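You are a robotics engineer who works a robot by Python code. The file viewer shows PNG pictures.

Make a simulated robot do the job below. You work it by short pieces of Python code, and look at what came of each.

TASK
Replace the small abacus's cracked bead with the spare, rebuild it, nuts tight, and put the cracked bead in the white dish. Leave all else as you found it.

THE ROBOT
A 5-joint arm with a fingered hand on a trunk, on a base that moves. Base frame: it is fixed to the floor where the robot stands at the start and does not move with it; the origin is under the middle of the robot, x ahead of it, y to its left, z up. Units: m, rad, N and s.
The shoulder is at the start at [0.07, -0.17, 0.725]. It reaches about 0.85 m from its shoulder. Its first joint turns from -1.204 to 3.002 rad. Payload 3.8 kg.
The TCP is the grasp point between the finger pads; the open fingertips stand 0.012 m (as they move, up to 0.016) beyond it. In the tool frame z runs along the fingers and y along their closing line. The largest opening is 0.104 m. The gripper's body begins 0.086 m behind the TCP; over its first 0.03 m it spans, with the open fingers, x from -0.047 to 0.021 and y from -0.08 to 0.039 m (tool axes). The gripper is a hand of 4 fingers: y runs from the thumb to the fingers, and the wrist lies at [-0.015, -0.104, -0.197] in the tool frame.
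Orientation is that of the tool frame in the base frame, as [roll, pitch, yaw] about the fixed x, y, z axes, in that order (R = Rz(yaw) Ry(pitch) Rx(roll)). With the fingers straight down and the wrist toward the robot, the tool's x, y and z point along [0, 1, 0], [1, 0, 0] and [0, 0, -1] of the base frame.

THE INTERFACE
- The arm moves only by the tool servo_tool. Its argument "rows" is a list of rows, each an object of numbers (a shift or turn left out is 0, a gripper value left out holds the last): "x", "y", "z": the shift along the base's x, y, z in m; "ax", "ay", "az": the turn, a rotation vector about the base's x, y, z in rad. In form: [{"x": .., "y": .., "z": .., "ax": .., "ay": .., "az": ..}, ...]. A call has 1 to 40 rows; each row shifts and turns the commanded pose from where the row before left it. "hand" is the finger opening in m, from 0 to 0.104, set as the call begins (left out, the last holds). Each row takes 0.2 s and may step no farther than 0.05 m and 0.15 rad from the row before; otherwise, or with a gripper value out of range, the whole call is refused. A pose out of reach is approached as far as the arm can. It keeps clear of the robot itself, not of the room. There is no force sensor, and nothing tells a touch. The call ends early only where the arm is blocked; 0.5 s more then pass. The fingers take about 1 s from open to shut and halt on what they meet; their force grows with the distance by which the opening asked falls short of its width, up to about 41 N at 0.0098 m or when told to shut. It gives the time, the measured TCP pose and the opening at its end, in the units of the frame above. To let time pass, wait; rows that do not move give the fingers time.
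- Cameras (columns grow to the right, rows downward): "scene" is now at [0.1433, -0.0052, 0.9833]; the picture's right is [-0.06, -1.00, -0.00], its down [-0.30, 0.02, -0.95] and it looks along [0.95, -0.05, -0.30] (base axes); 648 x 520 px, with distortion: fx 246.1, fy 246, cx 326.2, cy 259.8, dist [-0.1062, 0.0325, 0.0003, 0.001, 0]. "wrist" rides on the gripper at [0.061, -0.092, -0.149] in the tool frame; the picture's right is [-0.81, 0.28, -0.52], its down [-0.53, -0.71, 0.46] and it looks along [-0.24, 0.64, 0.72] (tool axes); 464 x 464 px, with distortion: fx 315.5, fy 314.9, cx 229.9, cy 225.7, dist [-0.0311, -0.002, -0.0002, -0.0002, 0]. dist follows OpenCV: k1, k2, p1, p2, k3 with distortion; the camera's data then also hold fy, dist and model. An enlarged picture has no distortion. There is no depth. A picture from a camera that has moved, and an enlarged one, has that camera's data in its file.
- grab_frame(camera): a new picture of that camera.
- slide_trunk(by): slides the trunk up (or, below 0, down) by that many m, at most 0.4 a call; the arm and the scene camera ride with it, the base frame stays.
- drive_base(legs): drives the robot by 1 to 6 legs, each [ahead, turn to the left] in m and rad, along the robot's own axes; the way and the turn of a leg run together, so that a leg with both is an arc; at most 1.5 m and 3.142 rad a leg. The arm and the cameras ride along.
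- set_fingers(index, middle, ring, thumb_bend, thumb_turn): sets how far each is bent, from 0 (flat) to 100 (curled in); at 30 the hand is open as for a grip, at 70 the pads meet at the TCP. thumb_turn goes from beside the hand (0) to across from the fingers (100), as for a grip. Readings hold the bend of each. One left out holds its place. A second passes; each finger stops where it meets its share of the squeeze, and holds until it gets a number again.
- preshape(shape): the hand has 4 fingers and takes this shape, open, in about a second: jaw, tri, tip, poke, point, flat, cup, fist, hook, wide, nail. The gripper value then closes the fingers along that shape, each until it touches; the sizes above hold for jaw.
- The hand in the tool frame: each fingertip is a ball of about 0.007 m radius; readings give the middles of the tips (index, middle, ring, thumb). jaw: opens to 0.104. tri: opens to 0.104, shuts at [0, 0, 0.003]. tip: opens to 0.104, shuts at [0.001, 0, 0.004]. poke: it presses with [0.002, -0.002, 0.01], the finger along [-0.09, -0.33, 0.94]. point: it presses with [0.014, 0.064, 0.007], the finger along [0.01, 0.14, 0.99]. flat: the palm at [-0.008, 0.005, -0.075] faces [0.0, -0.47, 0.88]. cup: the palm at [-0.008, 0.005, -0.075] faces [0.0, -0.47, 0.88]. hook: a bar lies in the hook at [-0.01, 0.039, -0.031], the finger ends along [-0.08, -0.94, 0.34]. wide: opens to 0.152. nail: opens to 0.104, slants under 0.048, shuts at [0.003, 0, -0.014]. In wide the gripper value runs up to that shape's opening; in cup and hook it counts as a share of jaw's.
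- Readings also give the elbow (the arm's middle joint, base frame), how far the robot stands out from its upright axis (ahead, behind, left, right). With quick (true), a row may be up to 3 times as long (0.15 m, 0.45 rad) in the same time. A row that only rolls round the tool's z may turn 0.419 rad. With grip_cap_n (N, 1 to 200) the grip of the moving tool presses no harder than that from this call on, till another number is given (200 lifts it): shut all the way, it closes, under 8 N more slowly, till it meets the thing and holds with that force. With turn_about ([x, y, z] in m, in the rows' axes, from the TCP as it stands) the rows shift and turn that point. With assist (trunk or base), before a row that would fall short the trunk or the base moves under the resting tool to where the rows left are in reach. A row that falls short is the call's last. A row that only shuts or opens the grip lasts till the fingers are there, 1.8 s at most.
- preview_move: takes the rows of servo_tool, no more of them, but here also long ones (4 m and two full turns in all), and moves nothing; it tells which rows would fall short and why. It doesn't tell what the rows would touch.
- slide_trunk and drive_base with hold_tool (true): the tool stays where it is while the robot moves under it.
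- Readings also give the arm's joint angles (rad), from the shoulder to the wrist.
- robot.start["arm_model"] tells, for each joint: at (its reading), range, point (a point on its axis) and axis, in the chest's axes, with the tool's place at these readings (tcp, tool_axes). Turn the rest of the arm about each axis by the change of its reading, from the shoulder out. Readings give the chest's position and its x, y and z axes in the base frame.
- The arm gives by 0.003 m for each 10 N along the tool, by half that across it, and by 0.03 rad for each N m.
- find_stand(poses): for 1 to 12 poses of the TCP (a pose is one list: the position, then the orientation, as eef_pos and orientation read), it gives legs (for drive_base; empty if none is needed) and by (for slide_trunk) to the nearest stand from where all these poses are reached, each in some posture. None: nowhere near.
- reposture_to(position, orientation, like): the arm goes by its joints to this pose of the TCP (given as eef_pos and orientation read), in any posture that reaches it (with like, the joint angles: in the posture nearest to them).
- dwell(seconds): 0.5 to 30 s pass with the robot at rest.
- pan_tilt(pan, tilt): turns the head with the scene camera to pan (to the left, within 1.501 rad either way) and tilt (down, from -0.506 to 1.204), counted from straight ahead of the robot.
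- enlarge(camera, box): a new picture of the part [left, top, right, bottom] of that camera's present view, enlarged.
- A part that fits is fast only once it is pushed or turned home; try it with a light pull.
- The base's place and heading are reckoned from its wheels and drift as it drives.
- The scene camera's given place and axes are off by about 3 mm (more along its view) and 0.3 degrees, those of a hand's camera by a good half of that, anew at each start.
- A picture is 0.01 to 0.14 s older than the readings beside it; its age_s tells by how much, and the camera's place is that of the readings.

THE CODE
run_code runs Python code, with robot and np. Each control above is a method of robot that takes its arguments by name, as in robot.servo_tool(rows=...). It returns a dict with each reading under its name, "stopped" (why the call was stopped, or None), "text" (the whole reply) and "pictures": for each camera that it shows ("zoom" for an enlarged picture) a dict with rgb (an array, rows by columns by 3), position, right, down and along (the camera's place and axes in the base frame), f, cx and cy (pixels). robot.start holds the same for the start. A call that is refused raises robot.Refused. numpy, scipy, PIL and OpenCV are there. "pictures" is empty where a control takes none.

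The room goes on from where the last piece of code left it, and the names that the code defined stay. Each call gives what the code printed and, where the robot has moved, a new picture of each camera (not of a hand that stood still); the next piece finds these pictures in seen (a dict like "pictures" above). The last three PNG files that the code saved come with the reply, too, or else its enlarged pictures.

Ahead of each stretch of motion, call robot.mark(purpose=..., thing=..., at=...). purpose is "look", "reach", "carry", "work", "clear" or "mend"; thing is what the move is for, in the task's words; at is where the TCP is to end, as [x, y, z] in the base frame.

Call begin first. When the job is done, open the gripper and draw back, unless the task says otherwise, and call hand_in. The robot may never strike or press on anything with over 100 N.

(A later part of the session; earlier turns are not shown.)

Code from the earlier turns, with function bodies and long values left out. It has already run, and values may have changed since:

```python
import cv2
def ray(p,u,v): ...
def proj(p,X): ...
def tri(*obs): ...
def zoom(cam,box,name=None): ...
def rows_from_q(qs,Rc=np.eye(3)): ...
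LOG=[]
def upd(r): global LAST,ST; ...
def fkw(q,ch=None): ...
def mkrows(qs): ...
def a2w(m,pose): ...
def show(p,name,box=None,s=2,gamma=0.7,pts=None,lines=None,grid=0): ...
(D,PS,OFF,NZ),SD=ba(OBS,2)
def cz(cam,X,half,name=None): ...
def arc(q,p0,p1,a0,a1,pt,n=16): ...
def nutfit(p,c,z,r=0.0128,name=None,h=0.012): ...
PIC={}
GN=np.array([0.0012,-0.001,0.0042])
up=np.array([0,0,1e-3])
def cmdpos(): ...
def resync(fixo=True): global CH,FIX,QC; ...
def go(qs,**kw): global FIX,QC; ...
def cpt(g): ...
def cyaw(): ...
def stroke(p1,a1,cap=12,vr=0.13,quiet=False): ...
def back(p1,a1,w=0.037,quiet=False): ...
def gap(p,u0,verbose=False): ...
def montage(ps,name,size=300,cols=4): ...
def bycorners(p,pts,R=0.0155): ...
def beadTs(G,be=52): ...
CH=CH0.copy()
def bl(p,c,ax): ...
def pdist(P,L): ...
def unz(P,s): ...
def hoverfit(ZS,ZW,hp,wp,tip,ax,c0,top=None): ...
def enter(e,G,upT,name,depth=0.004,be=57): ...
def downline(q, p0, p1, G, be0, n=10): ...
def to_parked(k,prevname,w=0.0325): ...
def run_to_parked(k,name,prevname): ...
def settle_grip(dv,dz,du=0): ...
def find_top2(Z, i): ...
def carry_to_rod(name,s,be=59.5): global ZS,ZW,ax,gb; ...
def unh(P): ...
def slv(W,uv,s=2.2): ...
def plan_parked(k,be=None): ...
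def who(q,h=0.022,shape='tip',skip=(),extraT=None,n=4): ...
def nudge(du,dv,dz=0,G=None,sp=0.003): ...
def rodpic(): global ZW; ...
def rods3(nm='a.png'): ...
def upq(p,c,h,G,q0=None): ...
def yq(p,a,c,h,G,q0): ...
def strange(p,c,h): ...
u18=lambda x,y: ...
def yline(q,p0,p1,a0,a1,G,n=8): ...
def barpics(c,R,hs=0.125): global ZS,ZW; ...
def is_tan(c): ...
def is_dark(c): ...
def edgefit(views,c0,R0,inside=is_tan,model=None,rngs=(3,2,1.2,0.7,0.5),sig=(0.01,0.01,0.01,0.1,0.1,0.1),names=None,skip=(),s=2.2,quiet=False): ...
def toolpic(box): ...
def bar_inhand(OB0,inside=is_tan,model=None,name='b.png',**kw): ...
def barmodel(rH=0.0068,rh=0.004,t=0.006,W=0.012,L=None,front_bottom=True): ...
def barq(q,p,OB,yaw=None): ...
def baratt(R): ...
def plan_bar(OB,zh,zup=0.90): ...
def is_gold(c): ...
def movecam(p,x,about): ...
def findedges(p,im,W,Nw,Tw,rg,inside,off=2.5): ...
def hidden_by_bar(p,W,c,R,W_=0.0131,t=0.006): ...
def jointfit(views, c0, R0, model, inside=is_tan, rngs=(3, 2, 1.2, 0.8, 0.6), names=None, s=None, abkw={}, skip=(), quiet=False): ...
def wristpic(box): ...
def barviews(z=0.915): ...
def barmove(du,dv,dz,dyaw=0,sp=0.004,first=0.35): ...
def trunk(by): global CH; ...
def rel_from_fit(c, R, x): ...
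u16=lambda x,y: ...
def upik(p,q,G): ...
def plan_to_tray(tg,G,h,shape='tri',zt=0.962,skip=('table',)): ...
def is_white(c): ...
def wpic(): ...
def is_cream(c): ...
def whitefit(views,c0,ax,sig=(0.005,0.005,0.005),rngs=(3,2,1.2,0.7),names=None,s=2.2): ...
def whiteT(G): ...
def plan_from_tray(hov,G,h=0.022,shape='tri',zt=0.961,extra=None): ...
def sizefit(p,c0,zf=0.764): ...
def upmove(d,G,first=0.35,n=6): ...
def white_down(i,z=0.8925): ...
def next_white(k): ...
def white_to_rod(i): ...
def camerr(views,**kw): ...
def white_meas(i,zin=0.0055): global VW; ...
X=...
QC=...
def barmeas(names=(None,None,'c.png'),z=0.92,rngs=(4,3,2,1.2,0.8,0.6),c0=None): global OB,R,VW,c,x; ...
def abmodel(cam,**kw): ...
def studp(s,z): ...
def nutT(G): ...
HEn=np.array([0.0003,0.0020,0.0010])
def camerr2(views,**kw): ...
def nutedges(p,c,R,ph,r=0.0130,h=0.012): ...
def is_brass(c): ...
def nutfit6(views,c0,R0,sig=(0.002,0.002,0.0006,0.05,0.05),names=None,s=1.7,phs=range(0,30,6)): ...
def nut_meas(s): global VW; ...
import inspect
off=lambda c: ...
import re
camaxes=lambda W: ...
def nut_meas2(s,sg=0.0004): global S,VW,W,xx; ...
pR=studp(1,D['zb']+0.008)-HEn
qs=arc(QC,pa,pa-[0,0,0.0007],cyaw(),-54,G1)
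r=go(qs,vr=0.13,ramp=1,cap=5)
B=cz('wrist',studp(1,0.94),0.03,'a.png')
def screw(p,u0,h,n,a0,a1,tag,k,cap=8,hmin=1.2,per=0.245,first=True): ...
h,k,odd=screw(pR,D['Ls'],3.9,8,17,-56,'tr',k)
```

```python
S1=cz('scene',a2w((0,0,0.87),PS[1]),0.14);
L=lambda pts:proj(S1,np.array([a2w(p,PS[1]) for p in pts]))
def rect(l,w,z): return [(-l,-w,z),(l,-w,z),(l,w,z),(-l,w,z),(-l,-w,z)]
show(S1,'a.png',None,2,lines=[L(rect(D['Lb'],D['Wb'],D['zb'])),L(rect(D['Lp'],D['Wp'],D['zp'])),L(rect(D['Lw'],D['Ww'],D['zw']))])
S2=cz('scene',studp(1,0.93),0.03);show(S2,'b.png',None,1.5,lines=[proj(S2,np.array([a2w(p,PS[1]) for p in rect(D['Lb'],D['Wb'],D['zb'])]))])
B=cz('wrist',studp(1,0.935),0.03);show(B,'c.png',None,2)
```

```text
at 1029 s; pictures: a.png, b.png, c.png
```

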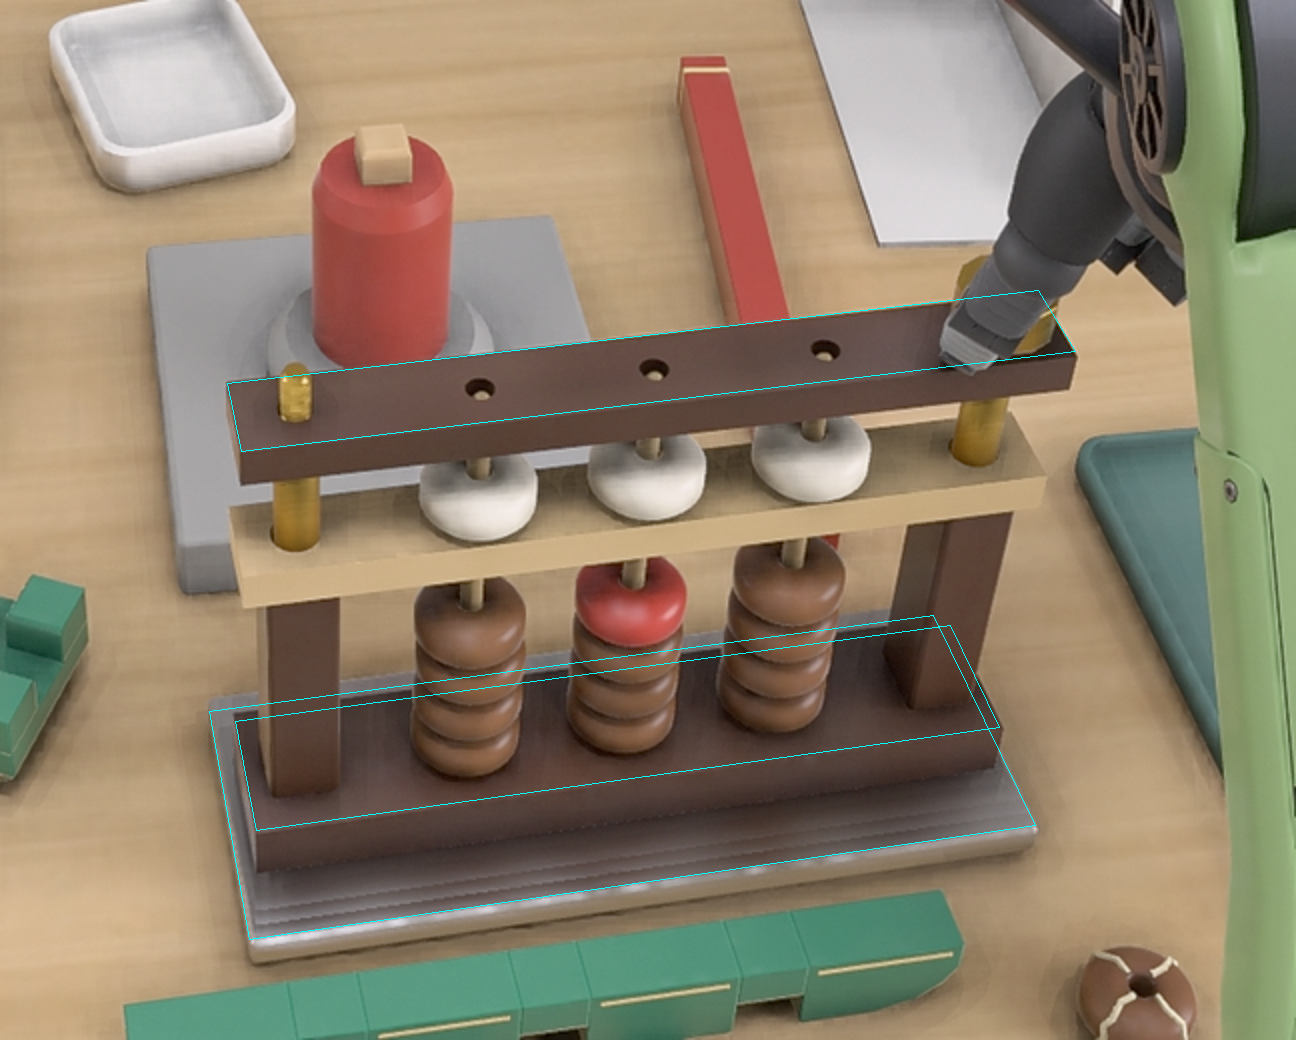

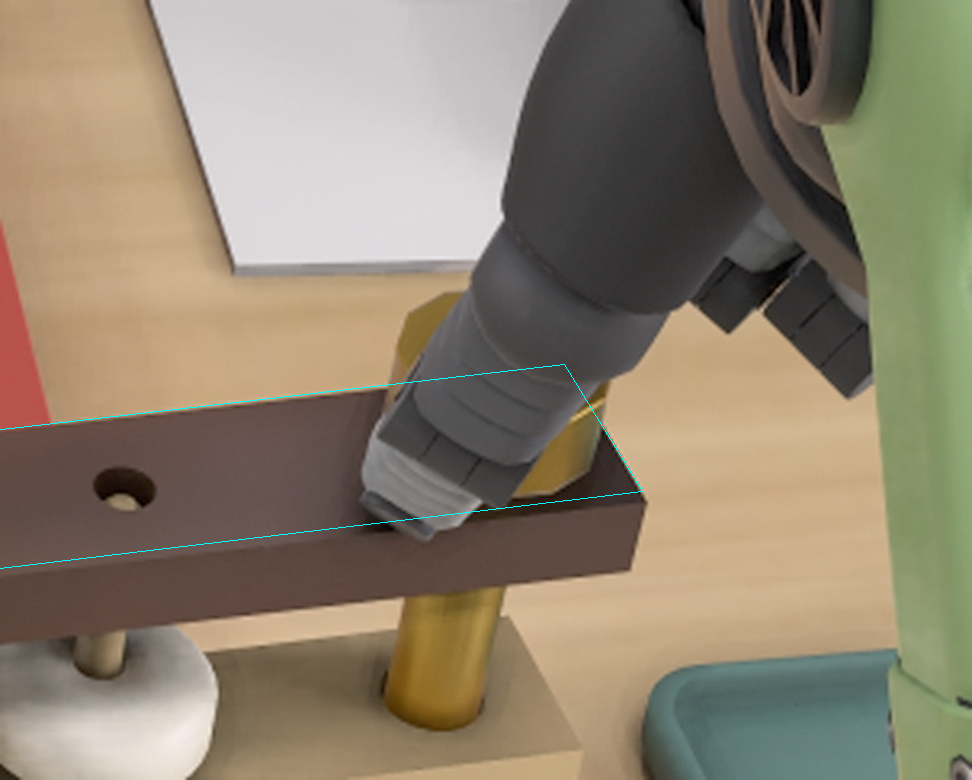

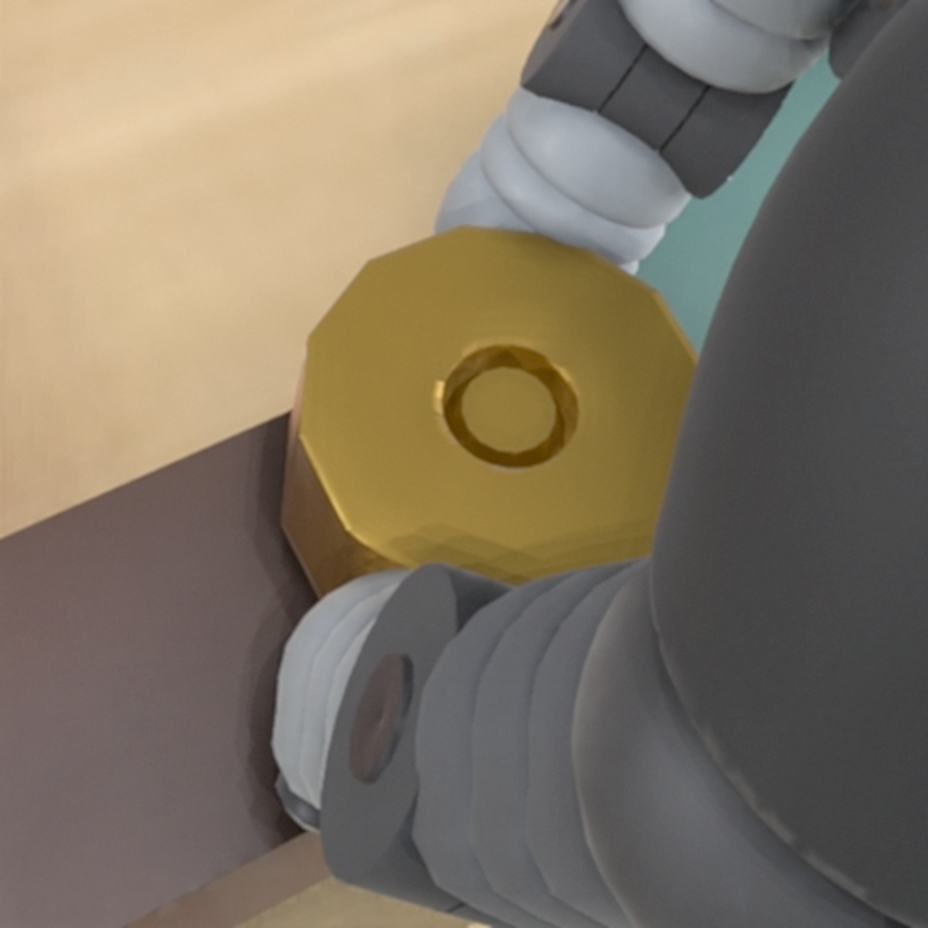

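```python
for L_ in LOG[-36:]:
    g=L_['p']+L_['R']@GN;y=L_['R'][:,1];tp=np.array(L_['tips']);m=L_['p']+L_['R']@((tp[0]+tp[3])/2)
    print(L_['t'],'op',L_['op'],'yaw',round(np.degrees(np.arctan2(y[1],y[0])),1),'ytilt',round(np.degrees(y[2]),1),((g-pR)*1000).round(1),'tips mid',((m-pR)*1000).round(1))
VW=[(wristpic((0,200,260,464)),0),(cz('scene',a2w((0.06,0,0.912),PS[1]),0.065),1)]
x=camerr2(VW,names=['c.png','b.png']);print((x*1000).round(1))
```

```text
924.3 op 0.0162 yaw -26.6 ytilt 0.0 [-1.4  0.7 11.5] tips mid [-1.2 -0.7 11. ]
925.6 op 0.0156 yaw -26.6 ytilt 0.1 [-0.5  1.9  5.8] tips mid [-1.   0.6  5.6]
927.2 op 0.0168 yaw -53.8 ytilt 0.2 [-0.7  1.1  6.5] tips mid [-0.8  0.7  7. ]
931.4 op 0.0389 yaw 16.4 ytilt -0.0 [ 0.2 -0.5  4.7] tips mid [ 0.3 -1.2  6.2]
933.1 op 0.0227 yaw 16.1 ytilt 0.0 [-0.  -0.9  4.7] tips mid [-1.4 -2.1  5.7]
936.2 op 0.0215 yaw -54.9 ytilt 0.3 [-1.   0.   4.4] tips mid [-2.3  0.7  4.9]
940.5 op 0.0378 yaw 16.5 ytilt -0.1 [ 0.2 -0.6  4.8] tips mid [ 0.9 -0.9  5.7]
942.0 op 0.02 yaw 16.3 ytilt -0.1 [ 0.2 -0.8  4.5] tips mid [-1.  -1.7  5.6]
945.1 op 0.0197 yaw -54.8 ytilt 0.2 [0.  0.6 4.1] tips mid [-1.1  0.6  4.3]
949.4 op 0.0363 yaw 16.0 ytilt 0.1 [-1.8 -0.3  3.6] tips mid [-1.1 -0.7  4.3]
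950.9 op 0.0214 yaw 16.1 ytilt 0.1 [-1.6 -0.5  3.3] tips mid [-2.9 -1.1  5.2]
953.9 op 0.02 yaw -55.0 ytilt 0.1 [-0.7 -0.4  3.8] tips mid [-2.  -0.1  5.2]
958.2 op 0.0393 yaw 17.1 ytilt 0.0 [-1.2 -0.4  3. ] tips mid [-0.5 -1.2  4.4]
959.9 op 0.0196 yaw 17.1 ytilt 0.1 [-1.3 -0.3  3. ] tips mid [-2.6 -1.5  4. ]
963.2 op 0.0234 yaw -55.9 ytilt 0.2 [-1.3 -0.6  1.4] tips mid [-2.9 -0.1  2.4]
967.7 op 0.0375 yaw 17.2 ytilt 0.1 [-0.4  0.8  3.2] tips mid [0.4 0.6 4.6]
969.2 op 0.0214 yaw 17.3 ytilt 0.0 [-1.4  0.8  1.7] tips mid [-2.4  1.2  2.1]
972.5 op 0.0188 yaw -55.9 ytilt 0.3 [0.2 0.2 2.9] tips mid [-0.8 -0.4  2.1]
977.0 op 0.0348 yaw 17.2 ytilt -0.1 [-1.3  0.5  1.7] tips mid [-1.1 -0.1  3.2]
978.1 op 0.0205 yaw 17.2 ytilt -0.1 [-1.5  0.3  1.6] tips mid [-2.6 -0.4  2.7]
981.3 op 0.0201 yaw -56.0 ytilt 0.2 [0.4 0.7 3.6] tips mid [-0.9  0.9  4.3]
985.8 op 0.0391 yaw 17.2 ytilt 0.1 [-0.1  1.2  2.5] tips mid [0.4 0.1 3.3]
987.9 op 0.0214 yaw 17.1 ytilt 0.1 [-0.2  1.2  2.5] tips mid [-1.3  0.3  4. ]
991.1 op 0.0214 yaw -55.9 ytilt 0.1 [-1.6  0.2  2.5] tips mid [-3.1  0.4  3. ]
995.6 op 0.0383 yaw 17.2 ytilt -0.1 [-1.7  0.1  2.1] tips mid [-0.6 -0.3  2.9]
997.3 op 0.0232 yaw 17.2 ytilt -0.1 [-1.7  0.3  2.1] tips mid [-3.2 -0.8  3.9]
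1000.6 op 0.022 yaw -56.0 ytilt 0.1 [-0.1  1.4  2.8] tips mid [-1.3  1.3  2.9]
1005.1 op 0.0388 yaw 17.3 ytilt 0.1 [-0.6  0.2  4.6] tips mid [ 0.4 -0.   5.9]
1007.6 op 0.0238 yaw 17.3 ytilt -0.1 [-1.4  0.6  0.3] tips mid [-2.2  0.4  2. ]
1010.7 op 0.0222 yaw -55.6 ytilt 0.1 [0.1 1.7 2.4] tips mid [-0.1  0.8  2.4]
1015.1 op 0.0389 yaw 17.3 ytilt 0.2 [-0.9  1.3  2.4] tips mid [0.4 1.3 4. ]
1016.8 op 0.0249 yaw 17.1 ytilt 0.1 [-1.   1.3  2.3] tips mid [-3.1  0.   3.1]
1020.0 op 0.0218 yaw -55.9 ytilt 0.1 [-0.8  1.2  2.7] tips mid [-1.5  1.5  3.5]
1024.5 op 0.0402 yaw 17.4 ytilt -0.0 [-1.7  1.4  1.5] tips mid [-1.1  1.4  2.3]
1026.0 op 0.023 yaw 17.3 ytilt 0.1 [-1.7  1.5  1.5] tips mid [-2.5  0.7  2.7]
1029.1 op 0.0191 yaw -55.7 ytilt 0.1 [-0.5  2.2  2.1] tips mid [-1.7  1.   1.8]
underside holes du [-0.5 -0.5 -0.5 -0.5 -0.5] dv [ 0.84  0.62  0.4   0.18 -0.04] z [0.9148 0.9148 0.9148] att [ 0.    0.   -0.27]
[ -1.5  -1.5   4.2 -29.2   3.9  -2.9  -1.    1.3   1.9   0.7  10.5  -0.2   0.    0.    0.    0.    0.    0. ]
at 1029 s; pictures: c.png, b.png
```

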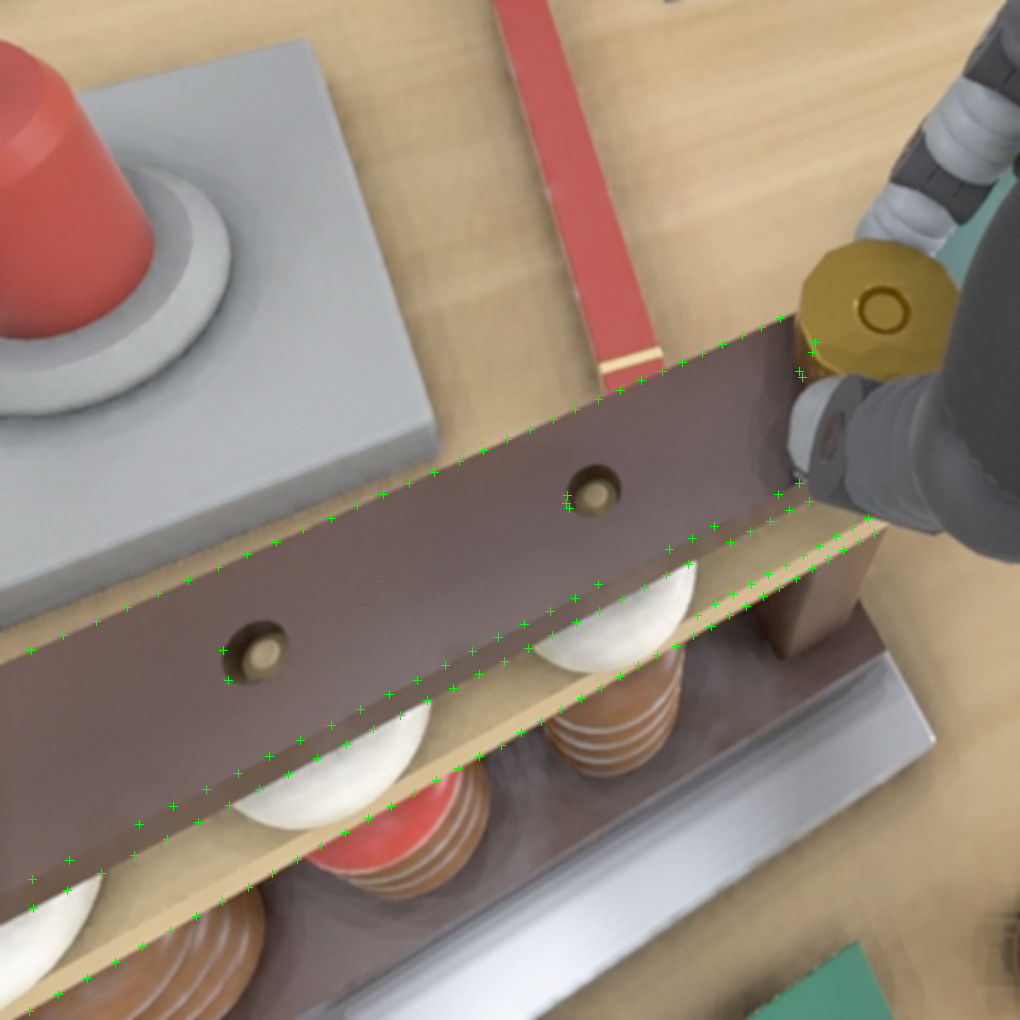

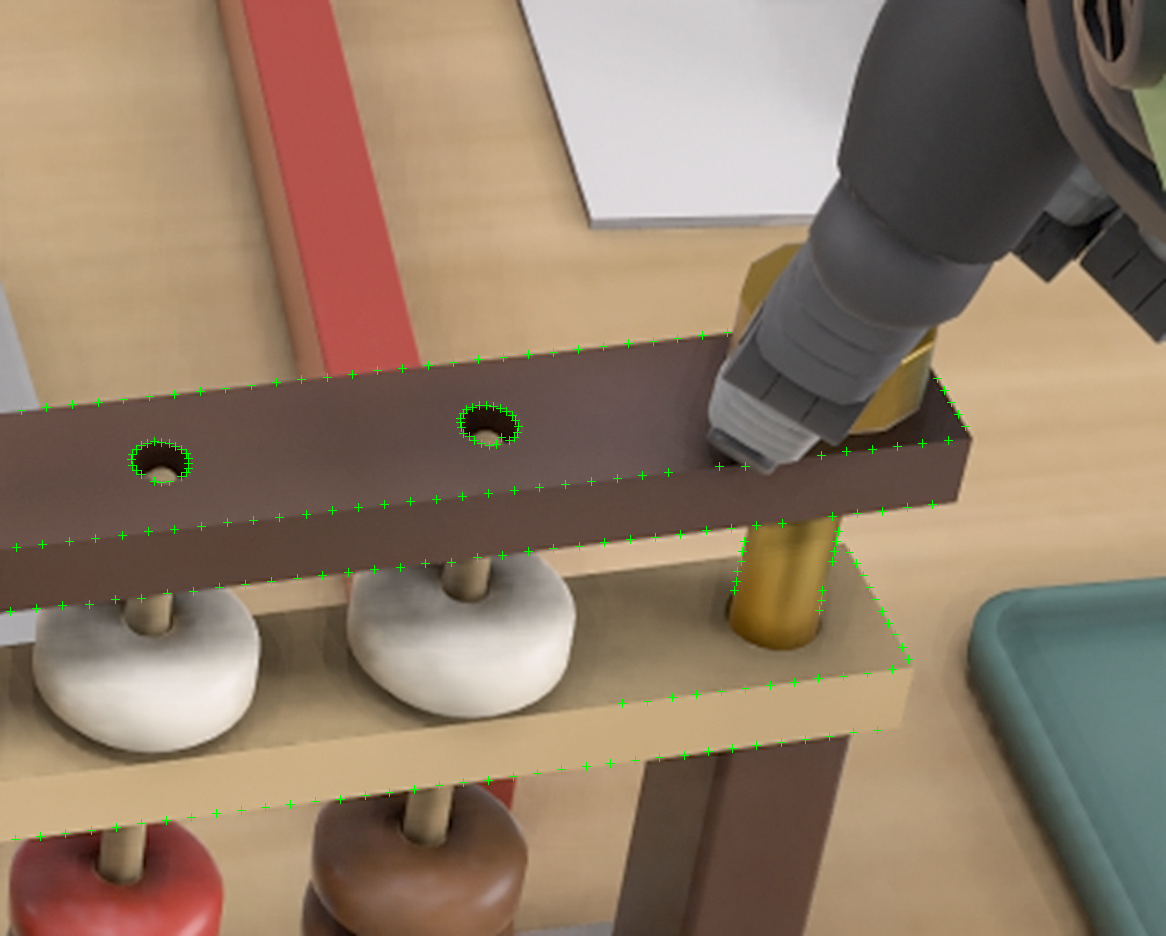

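```python
A=PIC['tr11start'];show(A,'a.png',(200,170,330,300),7,grid=10)
Bn=cz('wrist',studp(1,0.935),0.03);show(Bn,'b.png',(190,140,320,270),7,grid=10)
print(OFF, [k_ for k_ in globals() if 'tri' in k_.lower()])
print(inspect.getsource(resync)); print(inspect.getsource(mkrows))
```

```text
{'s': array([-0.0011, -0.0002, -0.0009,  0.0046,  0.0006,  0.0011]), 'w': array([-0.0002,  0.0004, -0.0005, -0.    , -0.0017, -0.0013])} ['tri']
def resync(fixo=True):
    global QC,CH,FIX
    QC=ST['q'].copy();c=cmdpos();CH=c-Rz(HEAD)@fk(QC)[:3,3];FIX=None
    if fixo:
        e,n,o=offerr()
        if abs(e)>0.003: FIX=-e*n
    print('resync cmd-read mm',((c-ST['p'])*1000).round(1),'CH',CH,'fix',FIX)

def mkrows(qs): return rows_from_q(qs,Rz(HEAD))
at 1029 s; pictures: a.png, b.png
```

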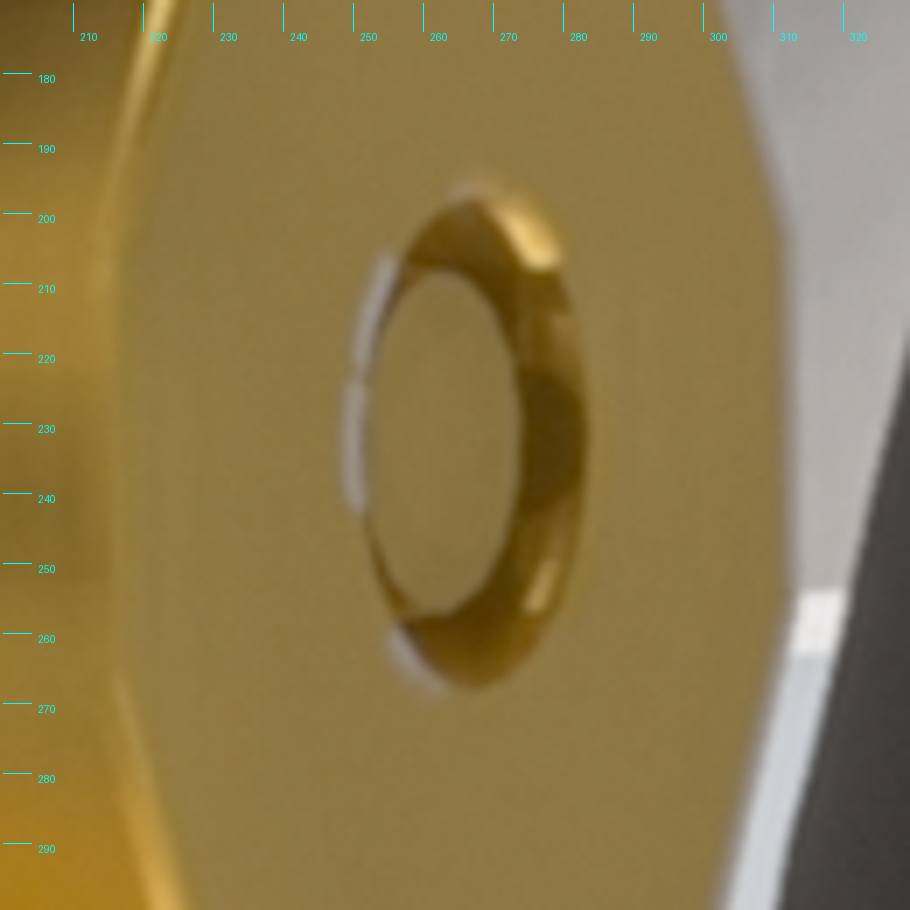

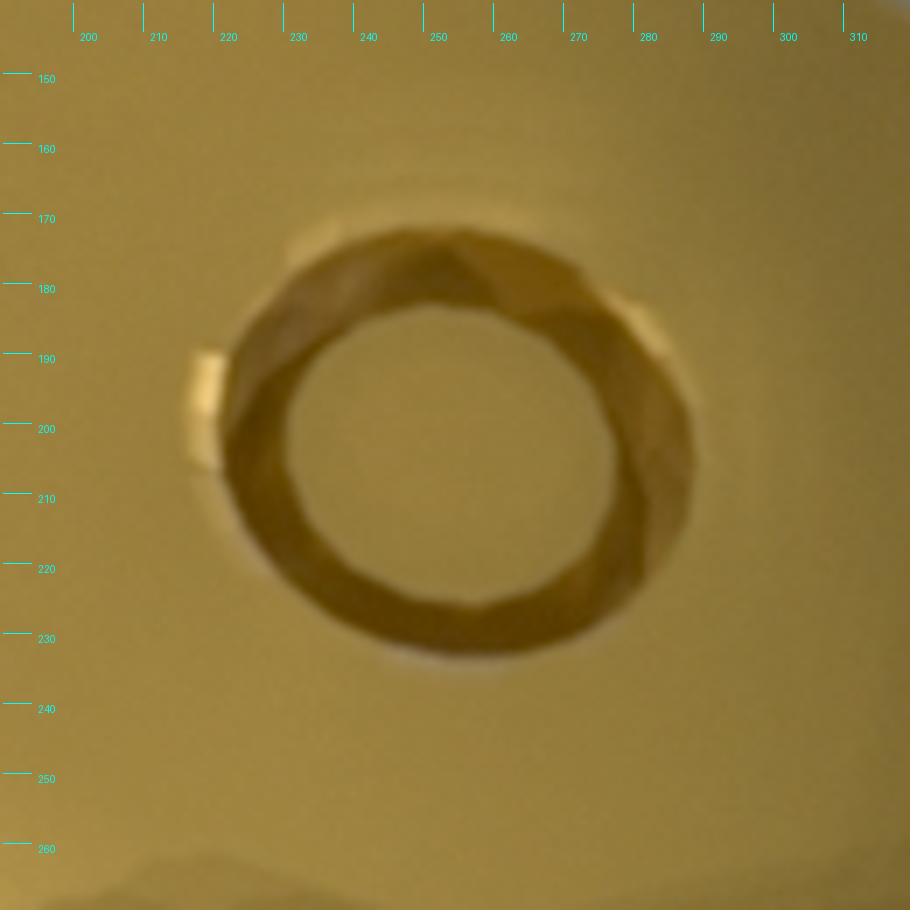

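```python
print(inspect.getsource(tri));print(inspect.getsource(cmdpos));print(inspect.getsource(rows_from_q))
X=tri([(A,(262.4,232.6)),(Bn,(254,204.4))]);print(X)
```

```text
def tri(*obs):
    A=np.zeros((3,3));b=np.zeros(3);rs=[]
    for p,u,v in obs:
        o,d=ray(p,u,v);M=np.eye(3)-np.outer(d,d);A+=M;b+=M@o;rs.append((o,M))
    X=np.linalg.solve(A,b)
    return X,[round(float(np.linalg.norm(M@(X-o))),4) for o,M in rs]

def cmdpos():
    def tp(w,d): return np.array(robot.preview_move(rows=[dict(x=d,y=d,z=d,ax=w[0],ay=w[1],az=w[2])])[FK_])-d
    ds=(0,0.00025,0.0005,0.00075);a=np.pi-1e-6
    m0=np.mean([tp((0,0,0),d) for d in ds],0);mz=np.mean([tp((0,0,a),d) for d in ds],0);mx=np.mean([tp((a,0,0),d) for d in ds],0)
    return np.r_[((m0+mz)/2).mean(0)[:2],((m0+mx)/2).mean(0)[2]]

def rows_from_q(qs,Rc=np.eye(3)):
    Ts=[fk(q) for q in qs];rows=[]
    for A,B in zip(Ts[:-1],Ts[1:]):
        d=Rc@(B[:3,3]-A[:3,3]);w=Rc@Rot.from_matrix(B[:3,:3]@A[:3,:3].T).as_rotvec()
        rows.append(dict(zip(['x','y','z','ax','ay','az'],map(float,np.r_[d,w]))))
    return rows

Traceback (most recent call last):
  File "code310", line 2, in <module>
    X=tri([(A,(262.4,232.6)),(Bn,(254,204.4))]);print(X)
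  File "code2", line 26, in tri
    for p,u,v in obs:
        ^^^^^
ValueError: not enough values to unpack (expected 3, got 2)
at 1029 s; pictures: none, as the robot has not moved
```

```python
X=tri((A,262.4,232.6),(Bn,254,204.4));print(X,studp(1,0.9415))
for p_,uv in ((A,(262.4,232.6)),(Bn,(254,204.4))):
    o,d=ray(p_,*uv);print(o+d*(0.9415-o[2])/d[2])
print(pR, ST['p']+ST['R']@GN, cpt(GN))
cp=cmdpos();print('servo aim - model',((cp-fkw(QC)[0])*1000).round(2),'reading - aim',((ST['p']-cp)*1000).round(2), ST.keys(), ST['c'] if 'c' in ST else None, CH)
```

```text
(array([ 0.7402, -0.1574,  0.9404]), [0.0004, 0.0004]) [ 0.7412 -0.1557  0.9415]
[ 0.7385 -0.1565  0.9415]
[ 0.74   -0.1565  0.9415]
[ 0.7409 -0.1577  0.9337] [ 0.7404 -0.1555  0.9358] [ 0.7409 -0.1577  0.9349]
servo aim - model [-1.45  1.44  0.48] reading - aim [0.95 0.69 0.36] dict_keys(['p', 'R', 'q', 'c', 'Rc']) [0.1751 0.2022 1.145 ] [0.1764 0.204  1.1448]
at 1029 s; pictures: scene, wrist
```

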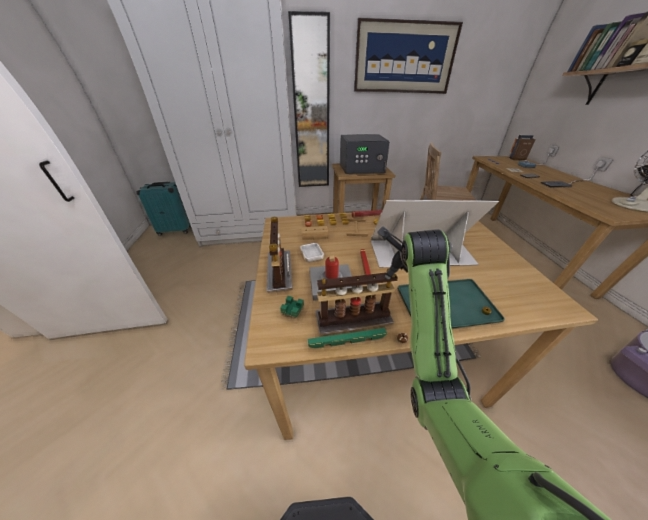

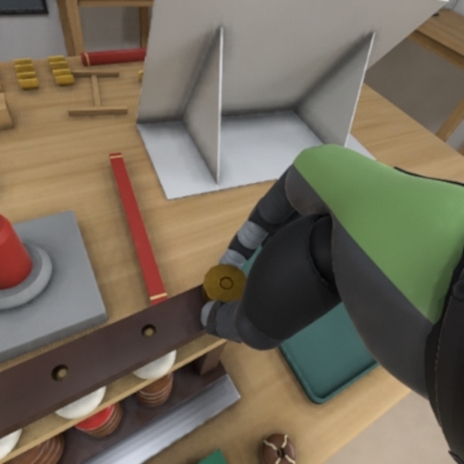

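```python
CH=CH+(cp-fkw(QC)[0]);print(cpt(GN))
pR=np.array([0.7398,-0.1578,pR[2]+0.0004])
PS0_=PS[1].copy();PS[1]=PS[1]+np.array([-0.0004,-0.0009,-0.003])
robot.mark(purpose='work',thing='right nut',at=[float(a) for a in pR+[0,0,0.006]])
h,k,odd=screw(pR,D['Ls'],2.75,7,17,-56,'tr',k);print(h,k,odd)
Bn=cz('wrist',studp(1,0.935),0.03);show(Bn,'b.png',None,1.5)
```

```text
[ 0.7394 -0.1562  0.9354]
12 (0.023, 0.024) h 2.75 gap 3.66 t 1038.6 [(62.0, 60.0), (62.0, 60.0)] tipx [(0.0008, 0.0008), (0.0008, 0.0008)] err [0.2 0.4 0.4] phase 5.1
13 (0.0189, 0.0181) h 2.5 gap 3.26 t 1047.9 [(61.0, 61.0), (61.0, 62.0)] tipx [(0.0002, 0.0001), (0.0012, 0.0002)] err [1.6 1.7 0.3] phase 20.9
14 (0.0231, 0.0204) h 2.26 gap 3.46 t 1057.2 [(62.0, 60.0), (61.0, 61.0)] tipx [(0.0009, -0.0003), (0.0009, -0.0002)] err [1.6 0.2 1.7] phase 28.0
15 (0.0233, 0.0219) h 2.01 gap 2.91 t 1066.3 [(62.0, 60.0), (62.0, 61.0)] tipx [(0.0003, 0.0003), (0.0014, -0.0009)] err [0.3 1.1 1.2] phase 14.7
16 (0.0214, 0.0196) h 1.77 gap 2.76 t 1075.3 [(61.0, 60.0), (61.0, 62.0)] tipx [(0.0001, 0.0003), (0.0012, -0.0009)] err [0.2 0.6 0.8] phase 17.5
17 (0.0244, 0.0217) h 1.52 gap 2.81 t 1084.5 [(62.0, 60.0), (62.0, 62.0)] tipx [(0.0005, -0.0001), (0.0005, 0.0013)] err [0.6 0.7 1.3] phase 0.9
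18 (0.0221, 0.0218) h 1.28 gap 2.26 t 1093.4 [(61.0, 60.0), (62.0, 61.0)] tipx [(0.0007, 0.0002), (0.0005, 0.0012)] err [0.8 1.  1.2] phase 14.1
1.0349999999999993 18 False
at 1093 s; pictures: scene, wrist, a.png, b.png
```

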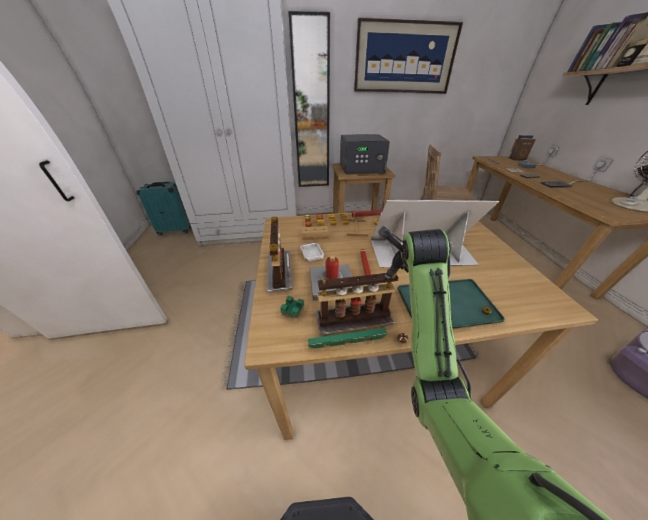

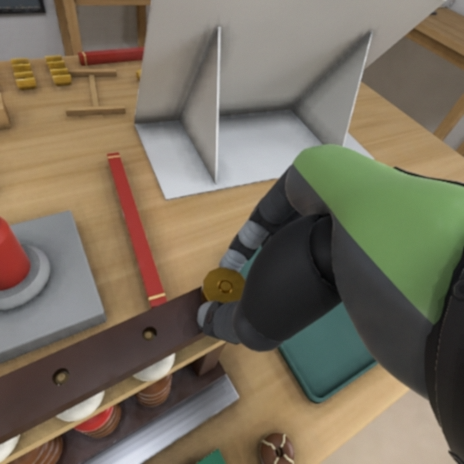

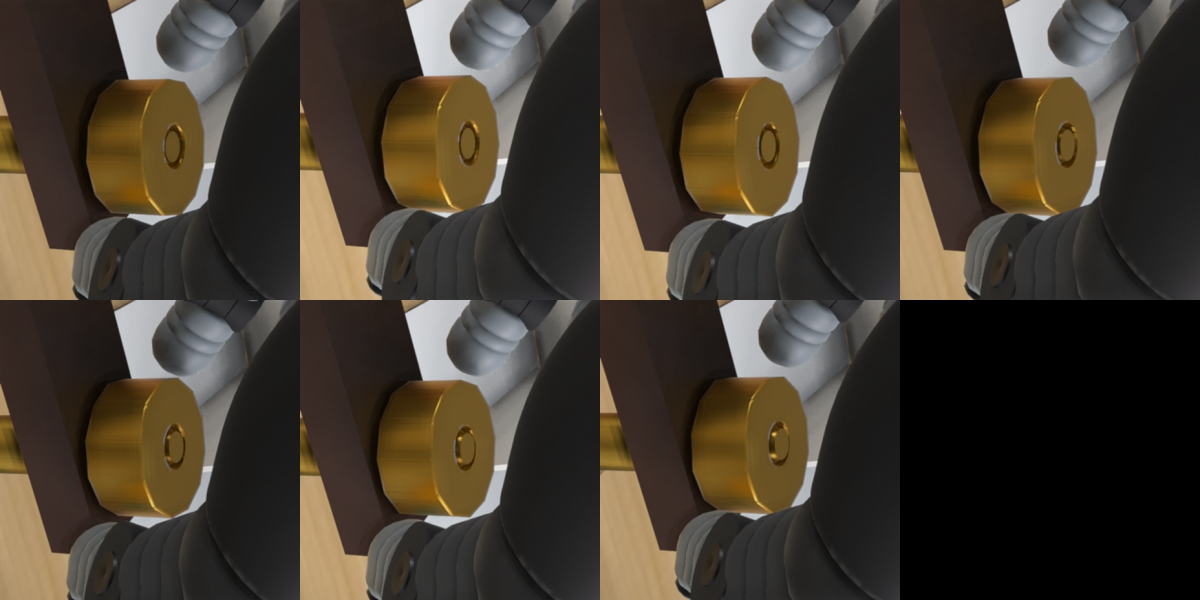

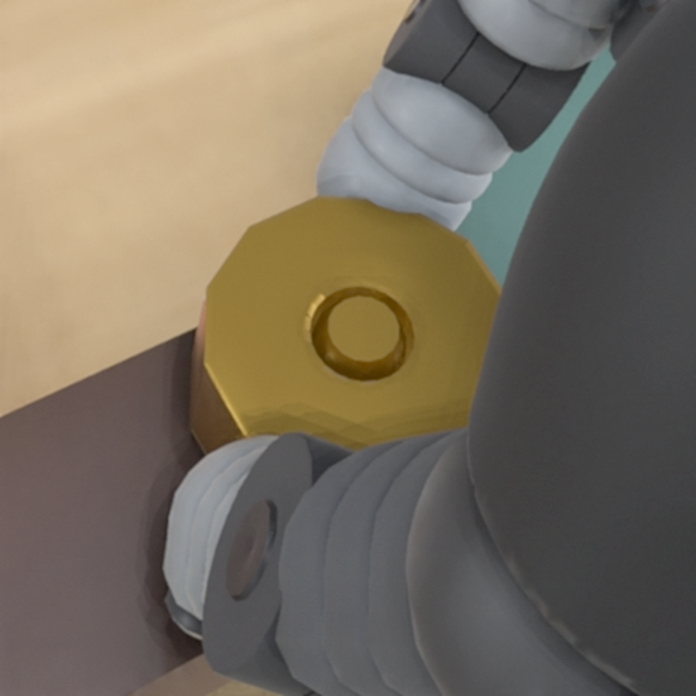

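```python
pR=pR+np.array([-0.0003,-0.0006,-0.0003])
robot.mark(purpose='work',thing='right nut',at=[float(a) for a in pR+[0,0,0.005]])
h,k,odd=screw(pR,D['Ls'],1.3,6,17,-56,'tr',k,cap=9,per=0.22);print(h,k,odd)
Bn=cz('wrist',studp(1,0.935),0.03);show(Bn,'b.png',None,1.5)
print([k_ for k_ in PIC if re.match(r'[rs]\d',k_) or 'nut' in k_.lower()])
```

```text
19 (0.0191, 0.0198) h 1.3 gap 2.16 t 1103.0 [(62.0, 63.0), (61.0, 62.0)] tipx [(-0.0003, -0.0004), (-0.0003, 0.0005)] err [-0.6  0.   1.8] phase 7.3
20 (0.0232, 0.0231) h 1.08 gap 2.01 t 1112.2 [(62.0, 61.0), (62.0, 61.0)] tipx [(0.0001, 0.0011), (0.0001, 0.0021)] err [0.6 0.9 2.4] phase 28.5
21 (0.0193, 0.0193) h 0.86 gap 1.71 t 1121.5 [(62.0, 62.0), (62.0, 63.0)] tipx [(0.0, -0.0008), (-0.0004, 0.0011)] err [-1.3  2.4  1.9] phase 19.8
22 (0.0206, 0.018) h 0.64 gap 1.36 t 1130.6 [(62.0, 61.0), (62.0, 62.0)] tipx [(0.0003, 0.0007), (0.001, 0.0014)] err [-1.1  2.2  1.8] phase 12.6
23 (0.0217, 0.0212) h 0.42 gap 1.46 t 1139.9 [(62.0, 61.0), (61.0, 62.0)] tipx [(0.0, 0.0001), (0.0007, 0.001)] err [-0.6  2.8  1.7] phase 3.8
24 (0.0244, 0.0229) h 0.2 gap 1.21 t 1148.9 [(62.0, 60.0), (61.0, 61.0)] tipx [(-0.0001, -0.0007), (0.0, -0.0004)] err [-1.1  2.1  3.1] phase 29.7
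0 24 False
['s1end', 's2start', 's2end', 's3end', 's4end', 's5end', 's6end', 's7end', 's8end', 's9end', 's10end', 's11end', 's12end', 's13end', 's14end', 's15end', 's16end', 's17end', 's18end', 's19end', 's20end', 's21end', 's22end', 's23end', 's24end', 'nutL_held', 'nutLtray', 'r1end', 'r2end', 'r3end', 'r4end', 'r5end', 'r6end', 'r7end', 'r8end', 'r9end', 'r10end', 'r11end', 'r12end', 'r13end', 'r14end', 'r15end', 'r16end', 'r17end', 'r18end', 'r19end', 'r20end', 'r21end', 'nutR_contact']
at 1149 s; pictures: scene, wrist, a.png, b.png
```

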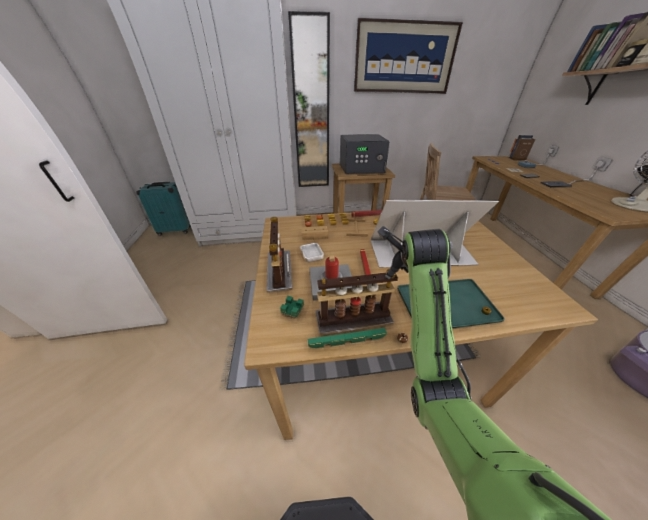

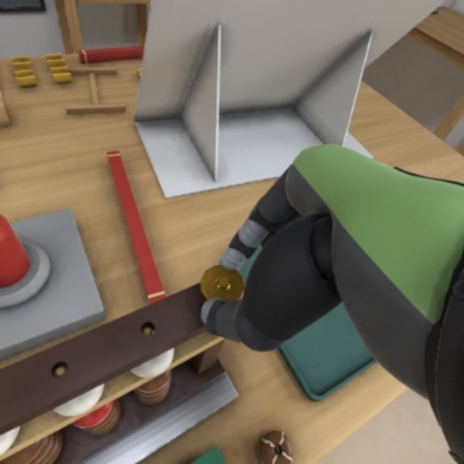

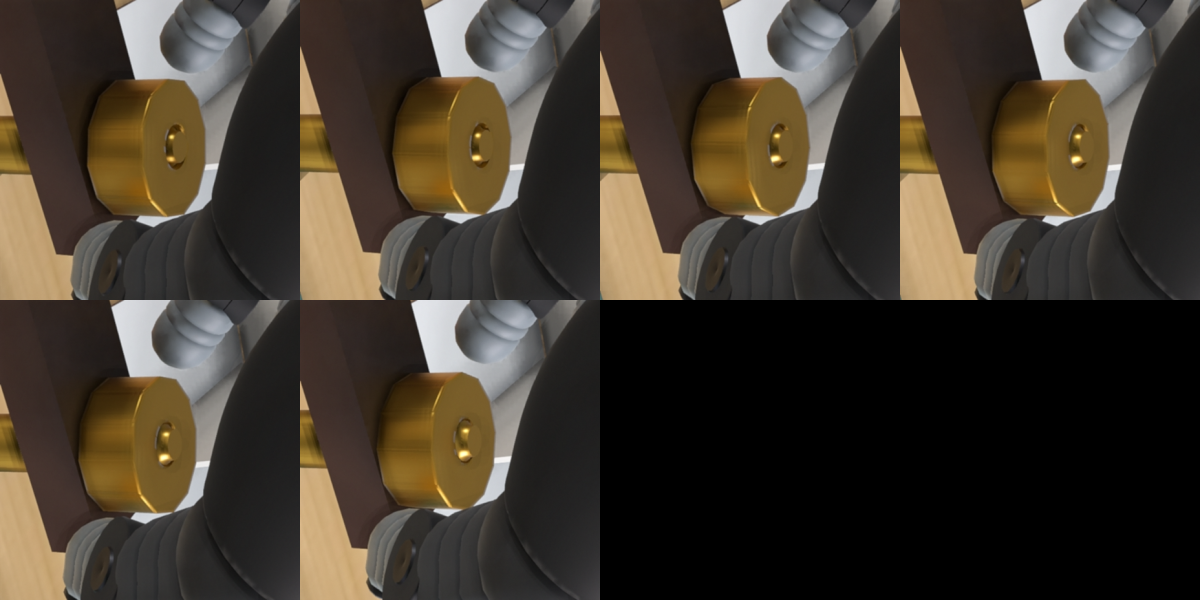

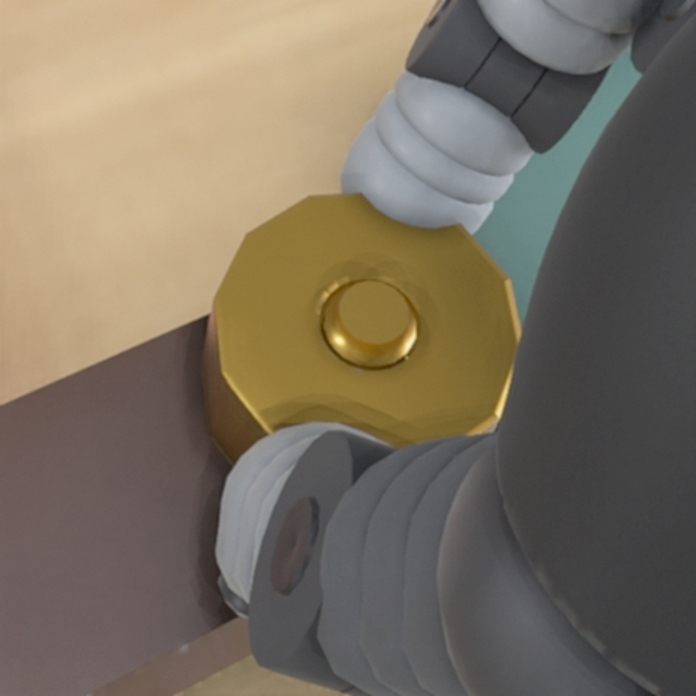

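```python
def aimsync():
    global CH
    cp=cmdpos();d=cp-fkw(QC)[0];CH=CH+d;print('aim drift',(d*1000).round(2),'reading - aim',((ST['p']-cp)*1000).round(2));return d
aimsync()
montage([PIC['r1end'],PIC['r2end'],PIC['tr23start'],PIC['tr24start']],'a.png',size=600,cols=2)
print([gap(PIC[k_],D['Ls']) for k_ in ('tr23start','tr24start')])
Bn=cz('wrist',studp(1,0.935),0.03)
print(cpt(GN),pR)
```

```text
aim drift [-2.48  2.36  1.27] reading - aim [ 1.36 -0.23  1.85]
[1.46, 1.21]
[ 0.737  -0.156   0.9363] [ 0.7395 -0.1584  0.9338]
at 1149 s; pictures: scene, wrist, a.png
```

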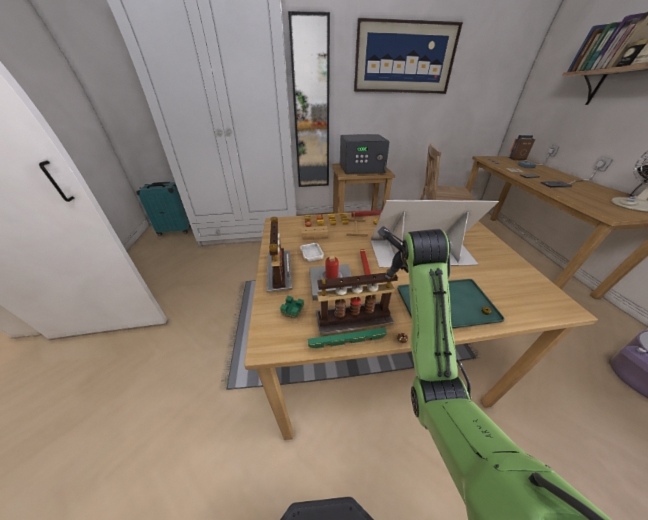

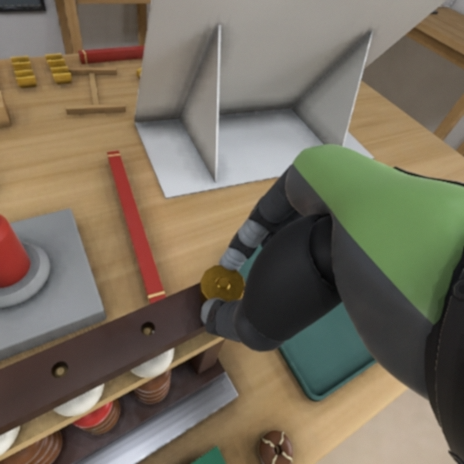

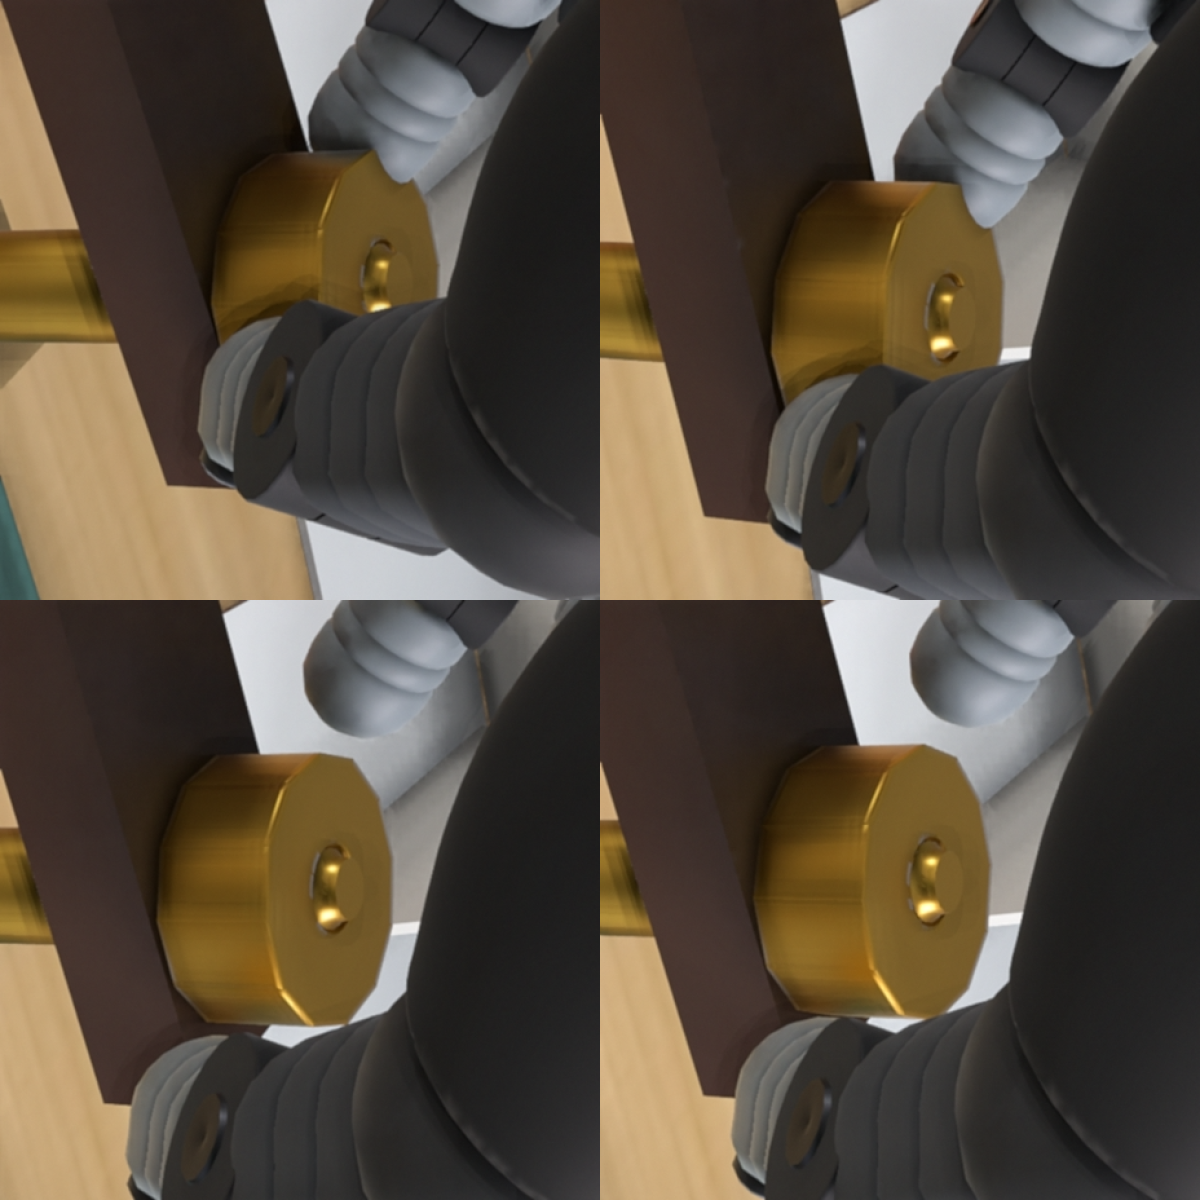

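```python
X=tri((PIC['tr24start'],269,216.5),(Bn,250,208.7));print(X)
pR=np.r_[X[0][:2]+[-0.0003,-0.0004],0.9338];print(pR)
def abbox(s):
    p=robot.grab_frame(camera='scene')['pictures']['scene'];uv=proj(p,a2w((-s*0.085,0,0.85),PS[1])).ravel();return [int(uv[0])-20,int(uv[1])-30,int(uv[0])+20,int(uv[1])+30]
def abshift(ref,Z,s):
    # shift in mm of the far end of the top bar in the scene picture
    uv=proj(ref,a2w((-s*0.098,0,0.922),PS[1])).ravel().astype(int);g=lambda p:p['rgb'].astype(np.float32).mean(2)
    a=g(ref)[uv[1]-22:uv[1]+22,uv[0]-35:uv[0]+35];m=cv2.matchTemplate(g(Z),a,cv2.TM_SQDIFF);j,i=np.unravel_index(m.argmin(),m.shape)
    return np.round(np.array([i-(uv[0]-35),j-(uv[1]-22)])*np.linalg.norm(ref['position']-a2w((0,0,0.92),PS[1]))/ref['f']*1000,1)
ABX=abbox(1);REF=zoom('scene',ABX,'a.png');print(ABX,abshift(REF,zoom('scene',ABX),1),proj(REF,a2w((-0.098,0,0.922),PS[1])))
def tighten(p,s,a0,a1,cap,nseg,tag,first=True):
    ms=[];g=p+1.2*up
    if first: back(g,a0,quiet=True)
    B=cz('wrist',p,0.03);PIC[tag+'start']=B;ms.append((B,cyaw(),0,None))
    upd(robot.servo_tool(rows=[{}],hand=0,grip_cap_n=cap))
    for a in np.linspace(a0,a1,nseg+1)[1:]:
        r=go(arc(QC,cpt(GN),g,cyaw(),a,GN),vr=0.13,ramp=1,quiet=True);sh=abshift(REF,zoom('scene',ABX),s);B=cz('wrist',p,0.03)
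        ms.append((B,a,sh,(r['opening'],r['bend'][0],r['bend'][3],r['fingertips'][0][0],r['fingertips'][3][0],((ST['p']-fkw(QC)[0])*1e3).round(1))))
        if np.abs(sh).max()>3.5: print('abacus moved');break
    for B,a,sh,i in ms: print('yaw',round(a),'phase',nutfit(B,p+HEn,D['zn'])['ph'],'abacus',sh,i)
    print('gap at start',gap(ms[0][0],s*D['Ls']));PIC[tag+'end']=ms[-1][0]
    montage([m[0] for m in ms],'a.png',size=400,cols=4)
```

```text
(array([ 0.7403, -0.1576,  0.939 ]), [0.0002, 0.0002])
[ 0.74   -0.158   0.9338]
[306, 271, 346, 331] [0. 0.] [291.3782 103.7042]
at 1149 s; pictures: a.png
```

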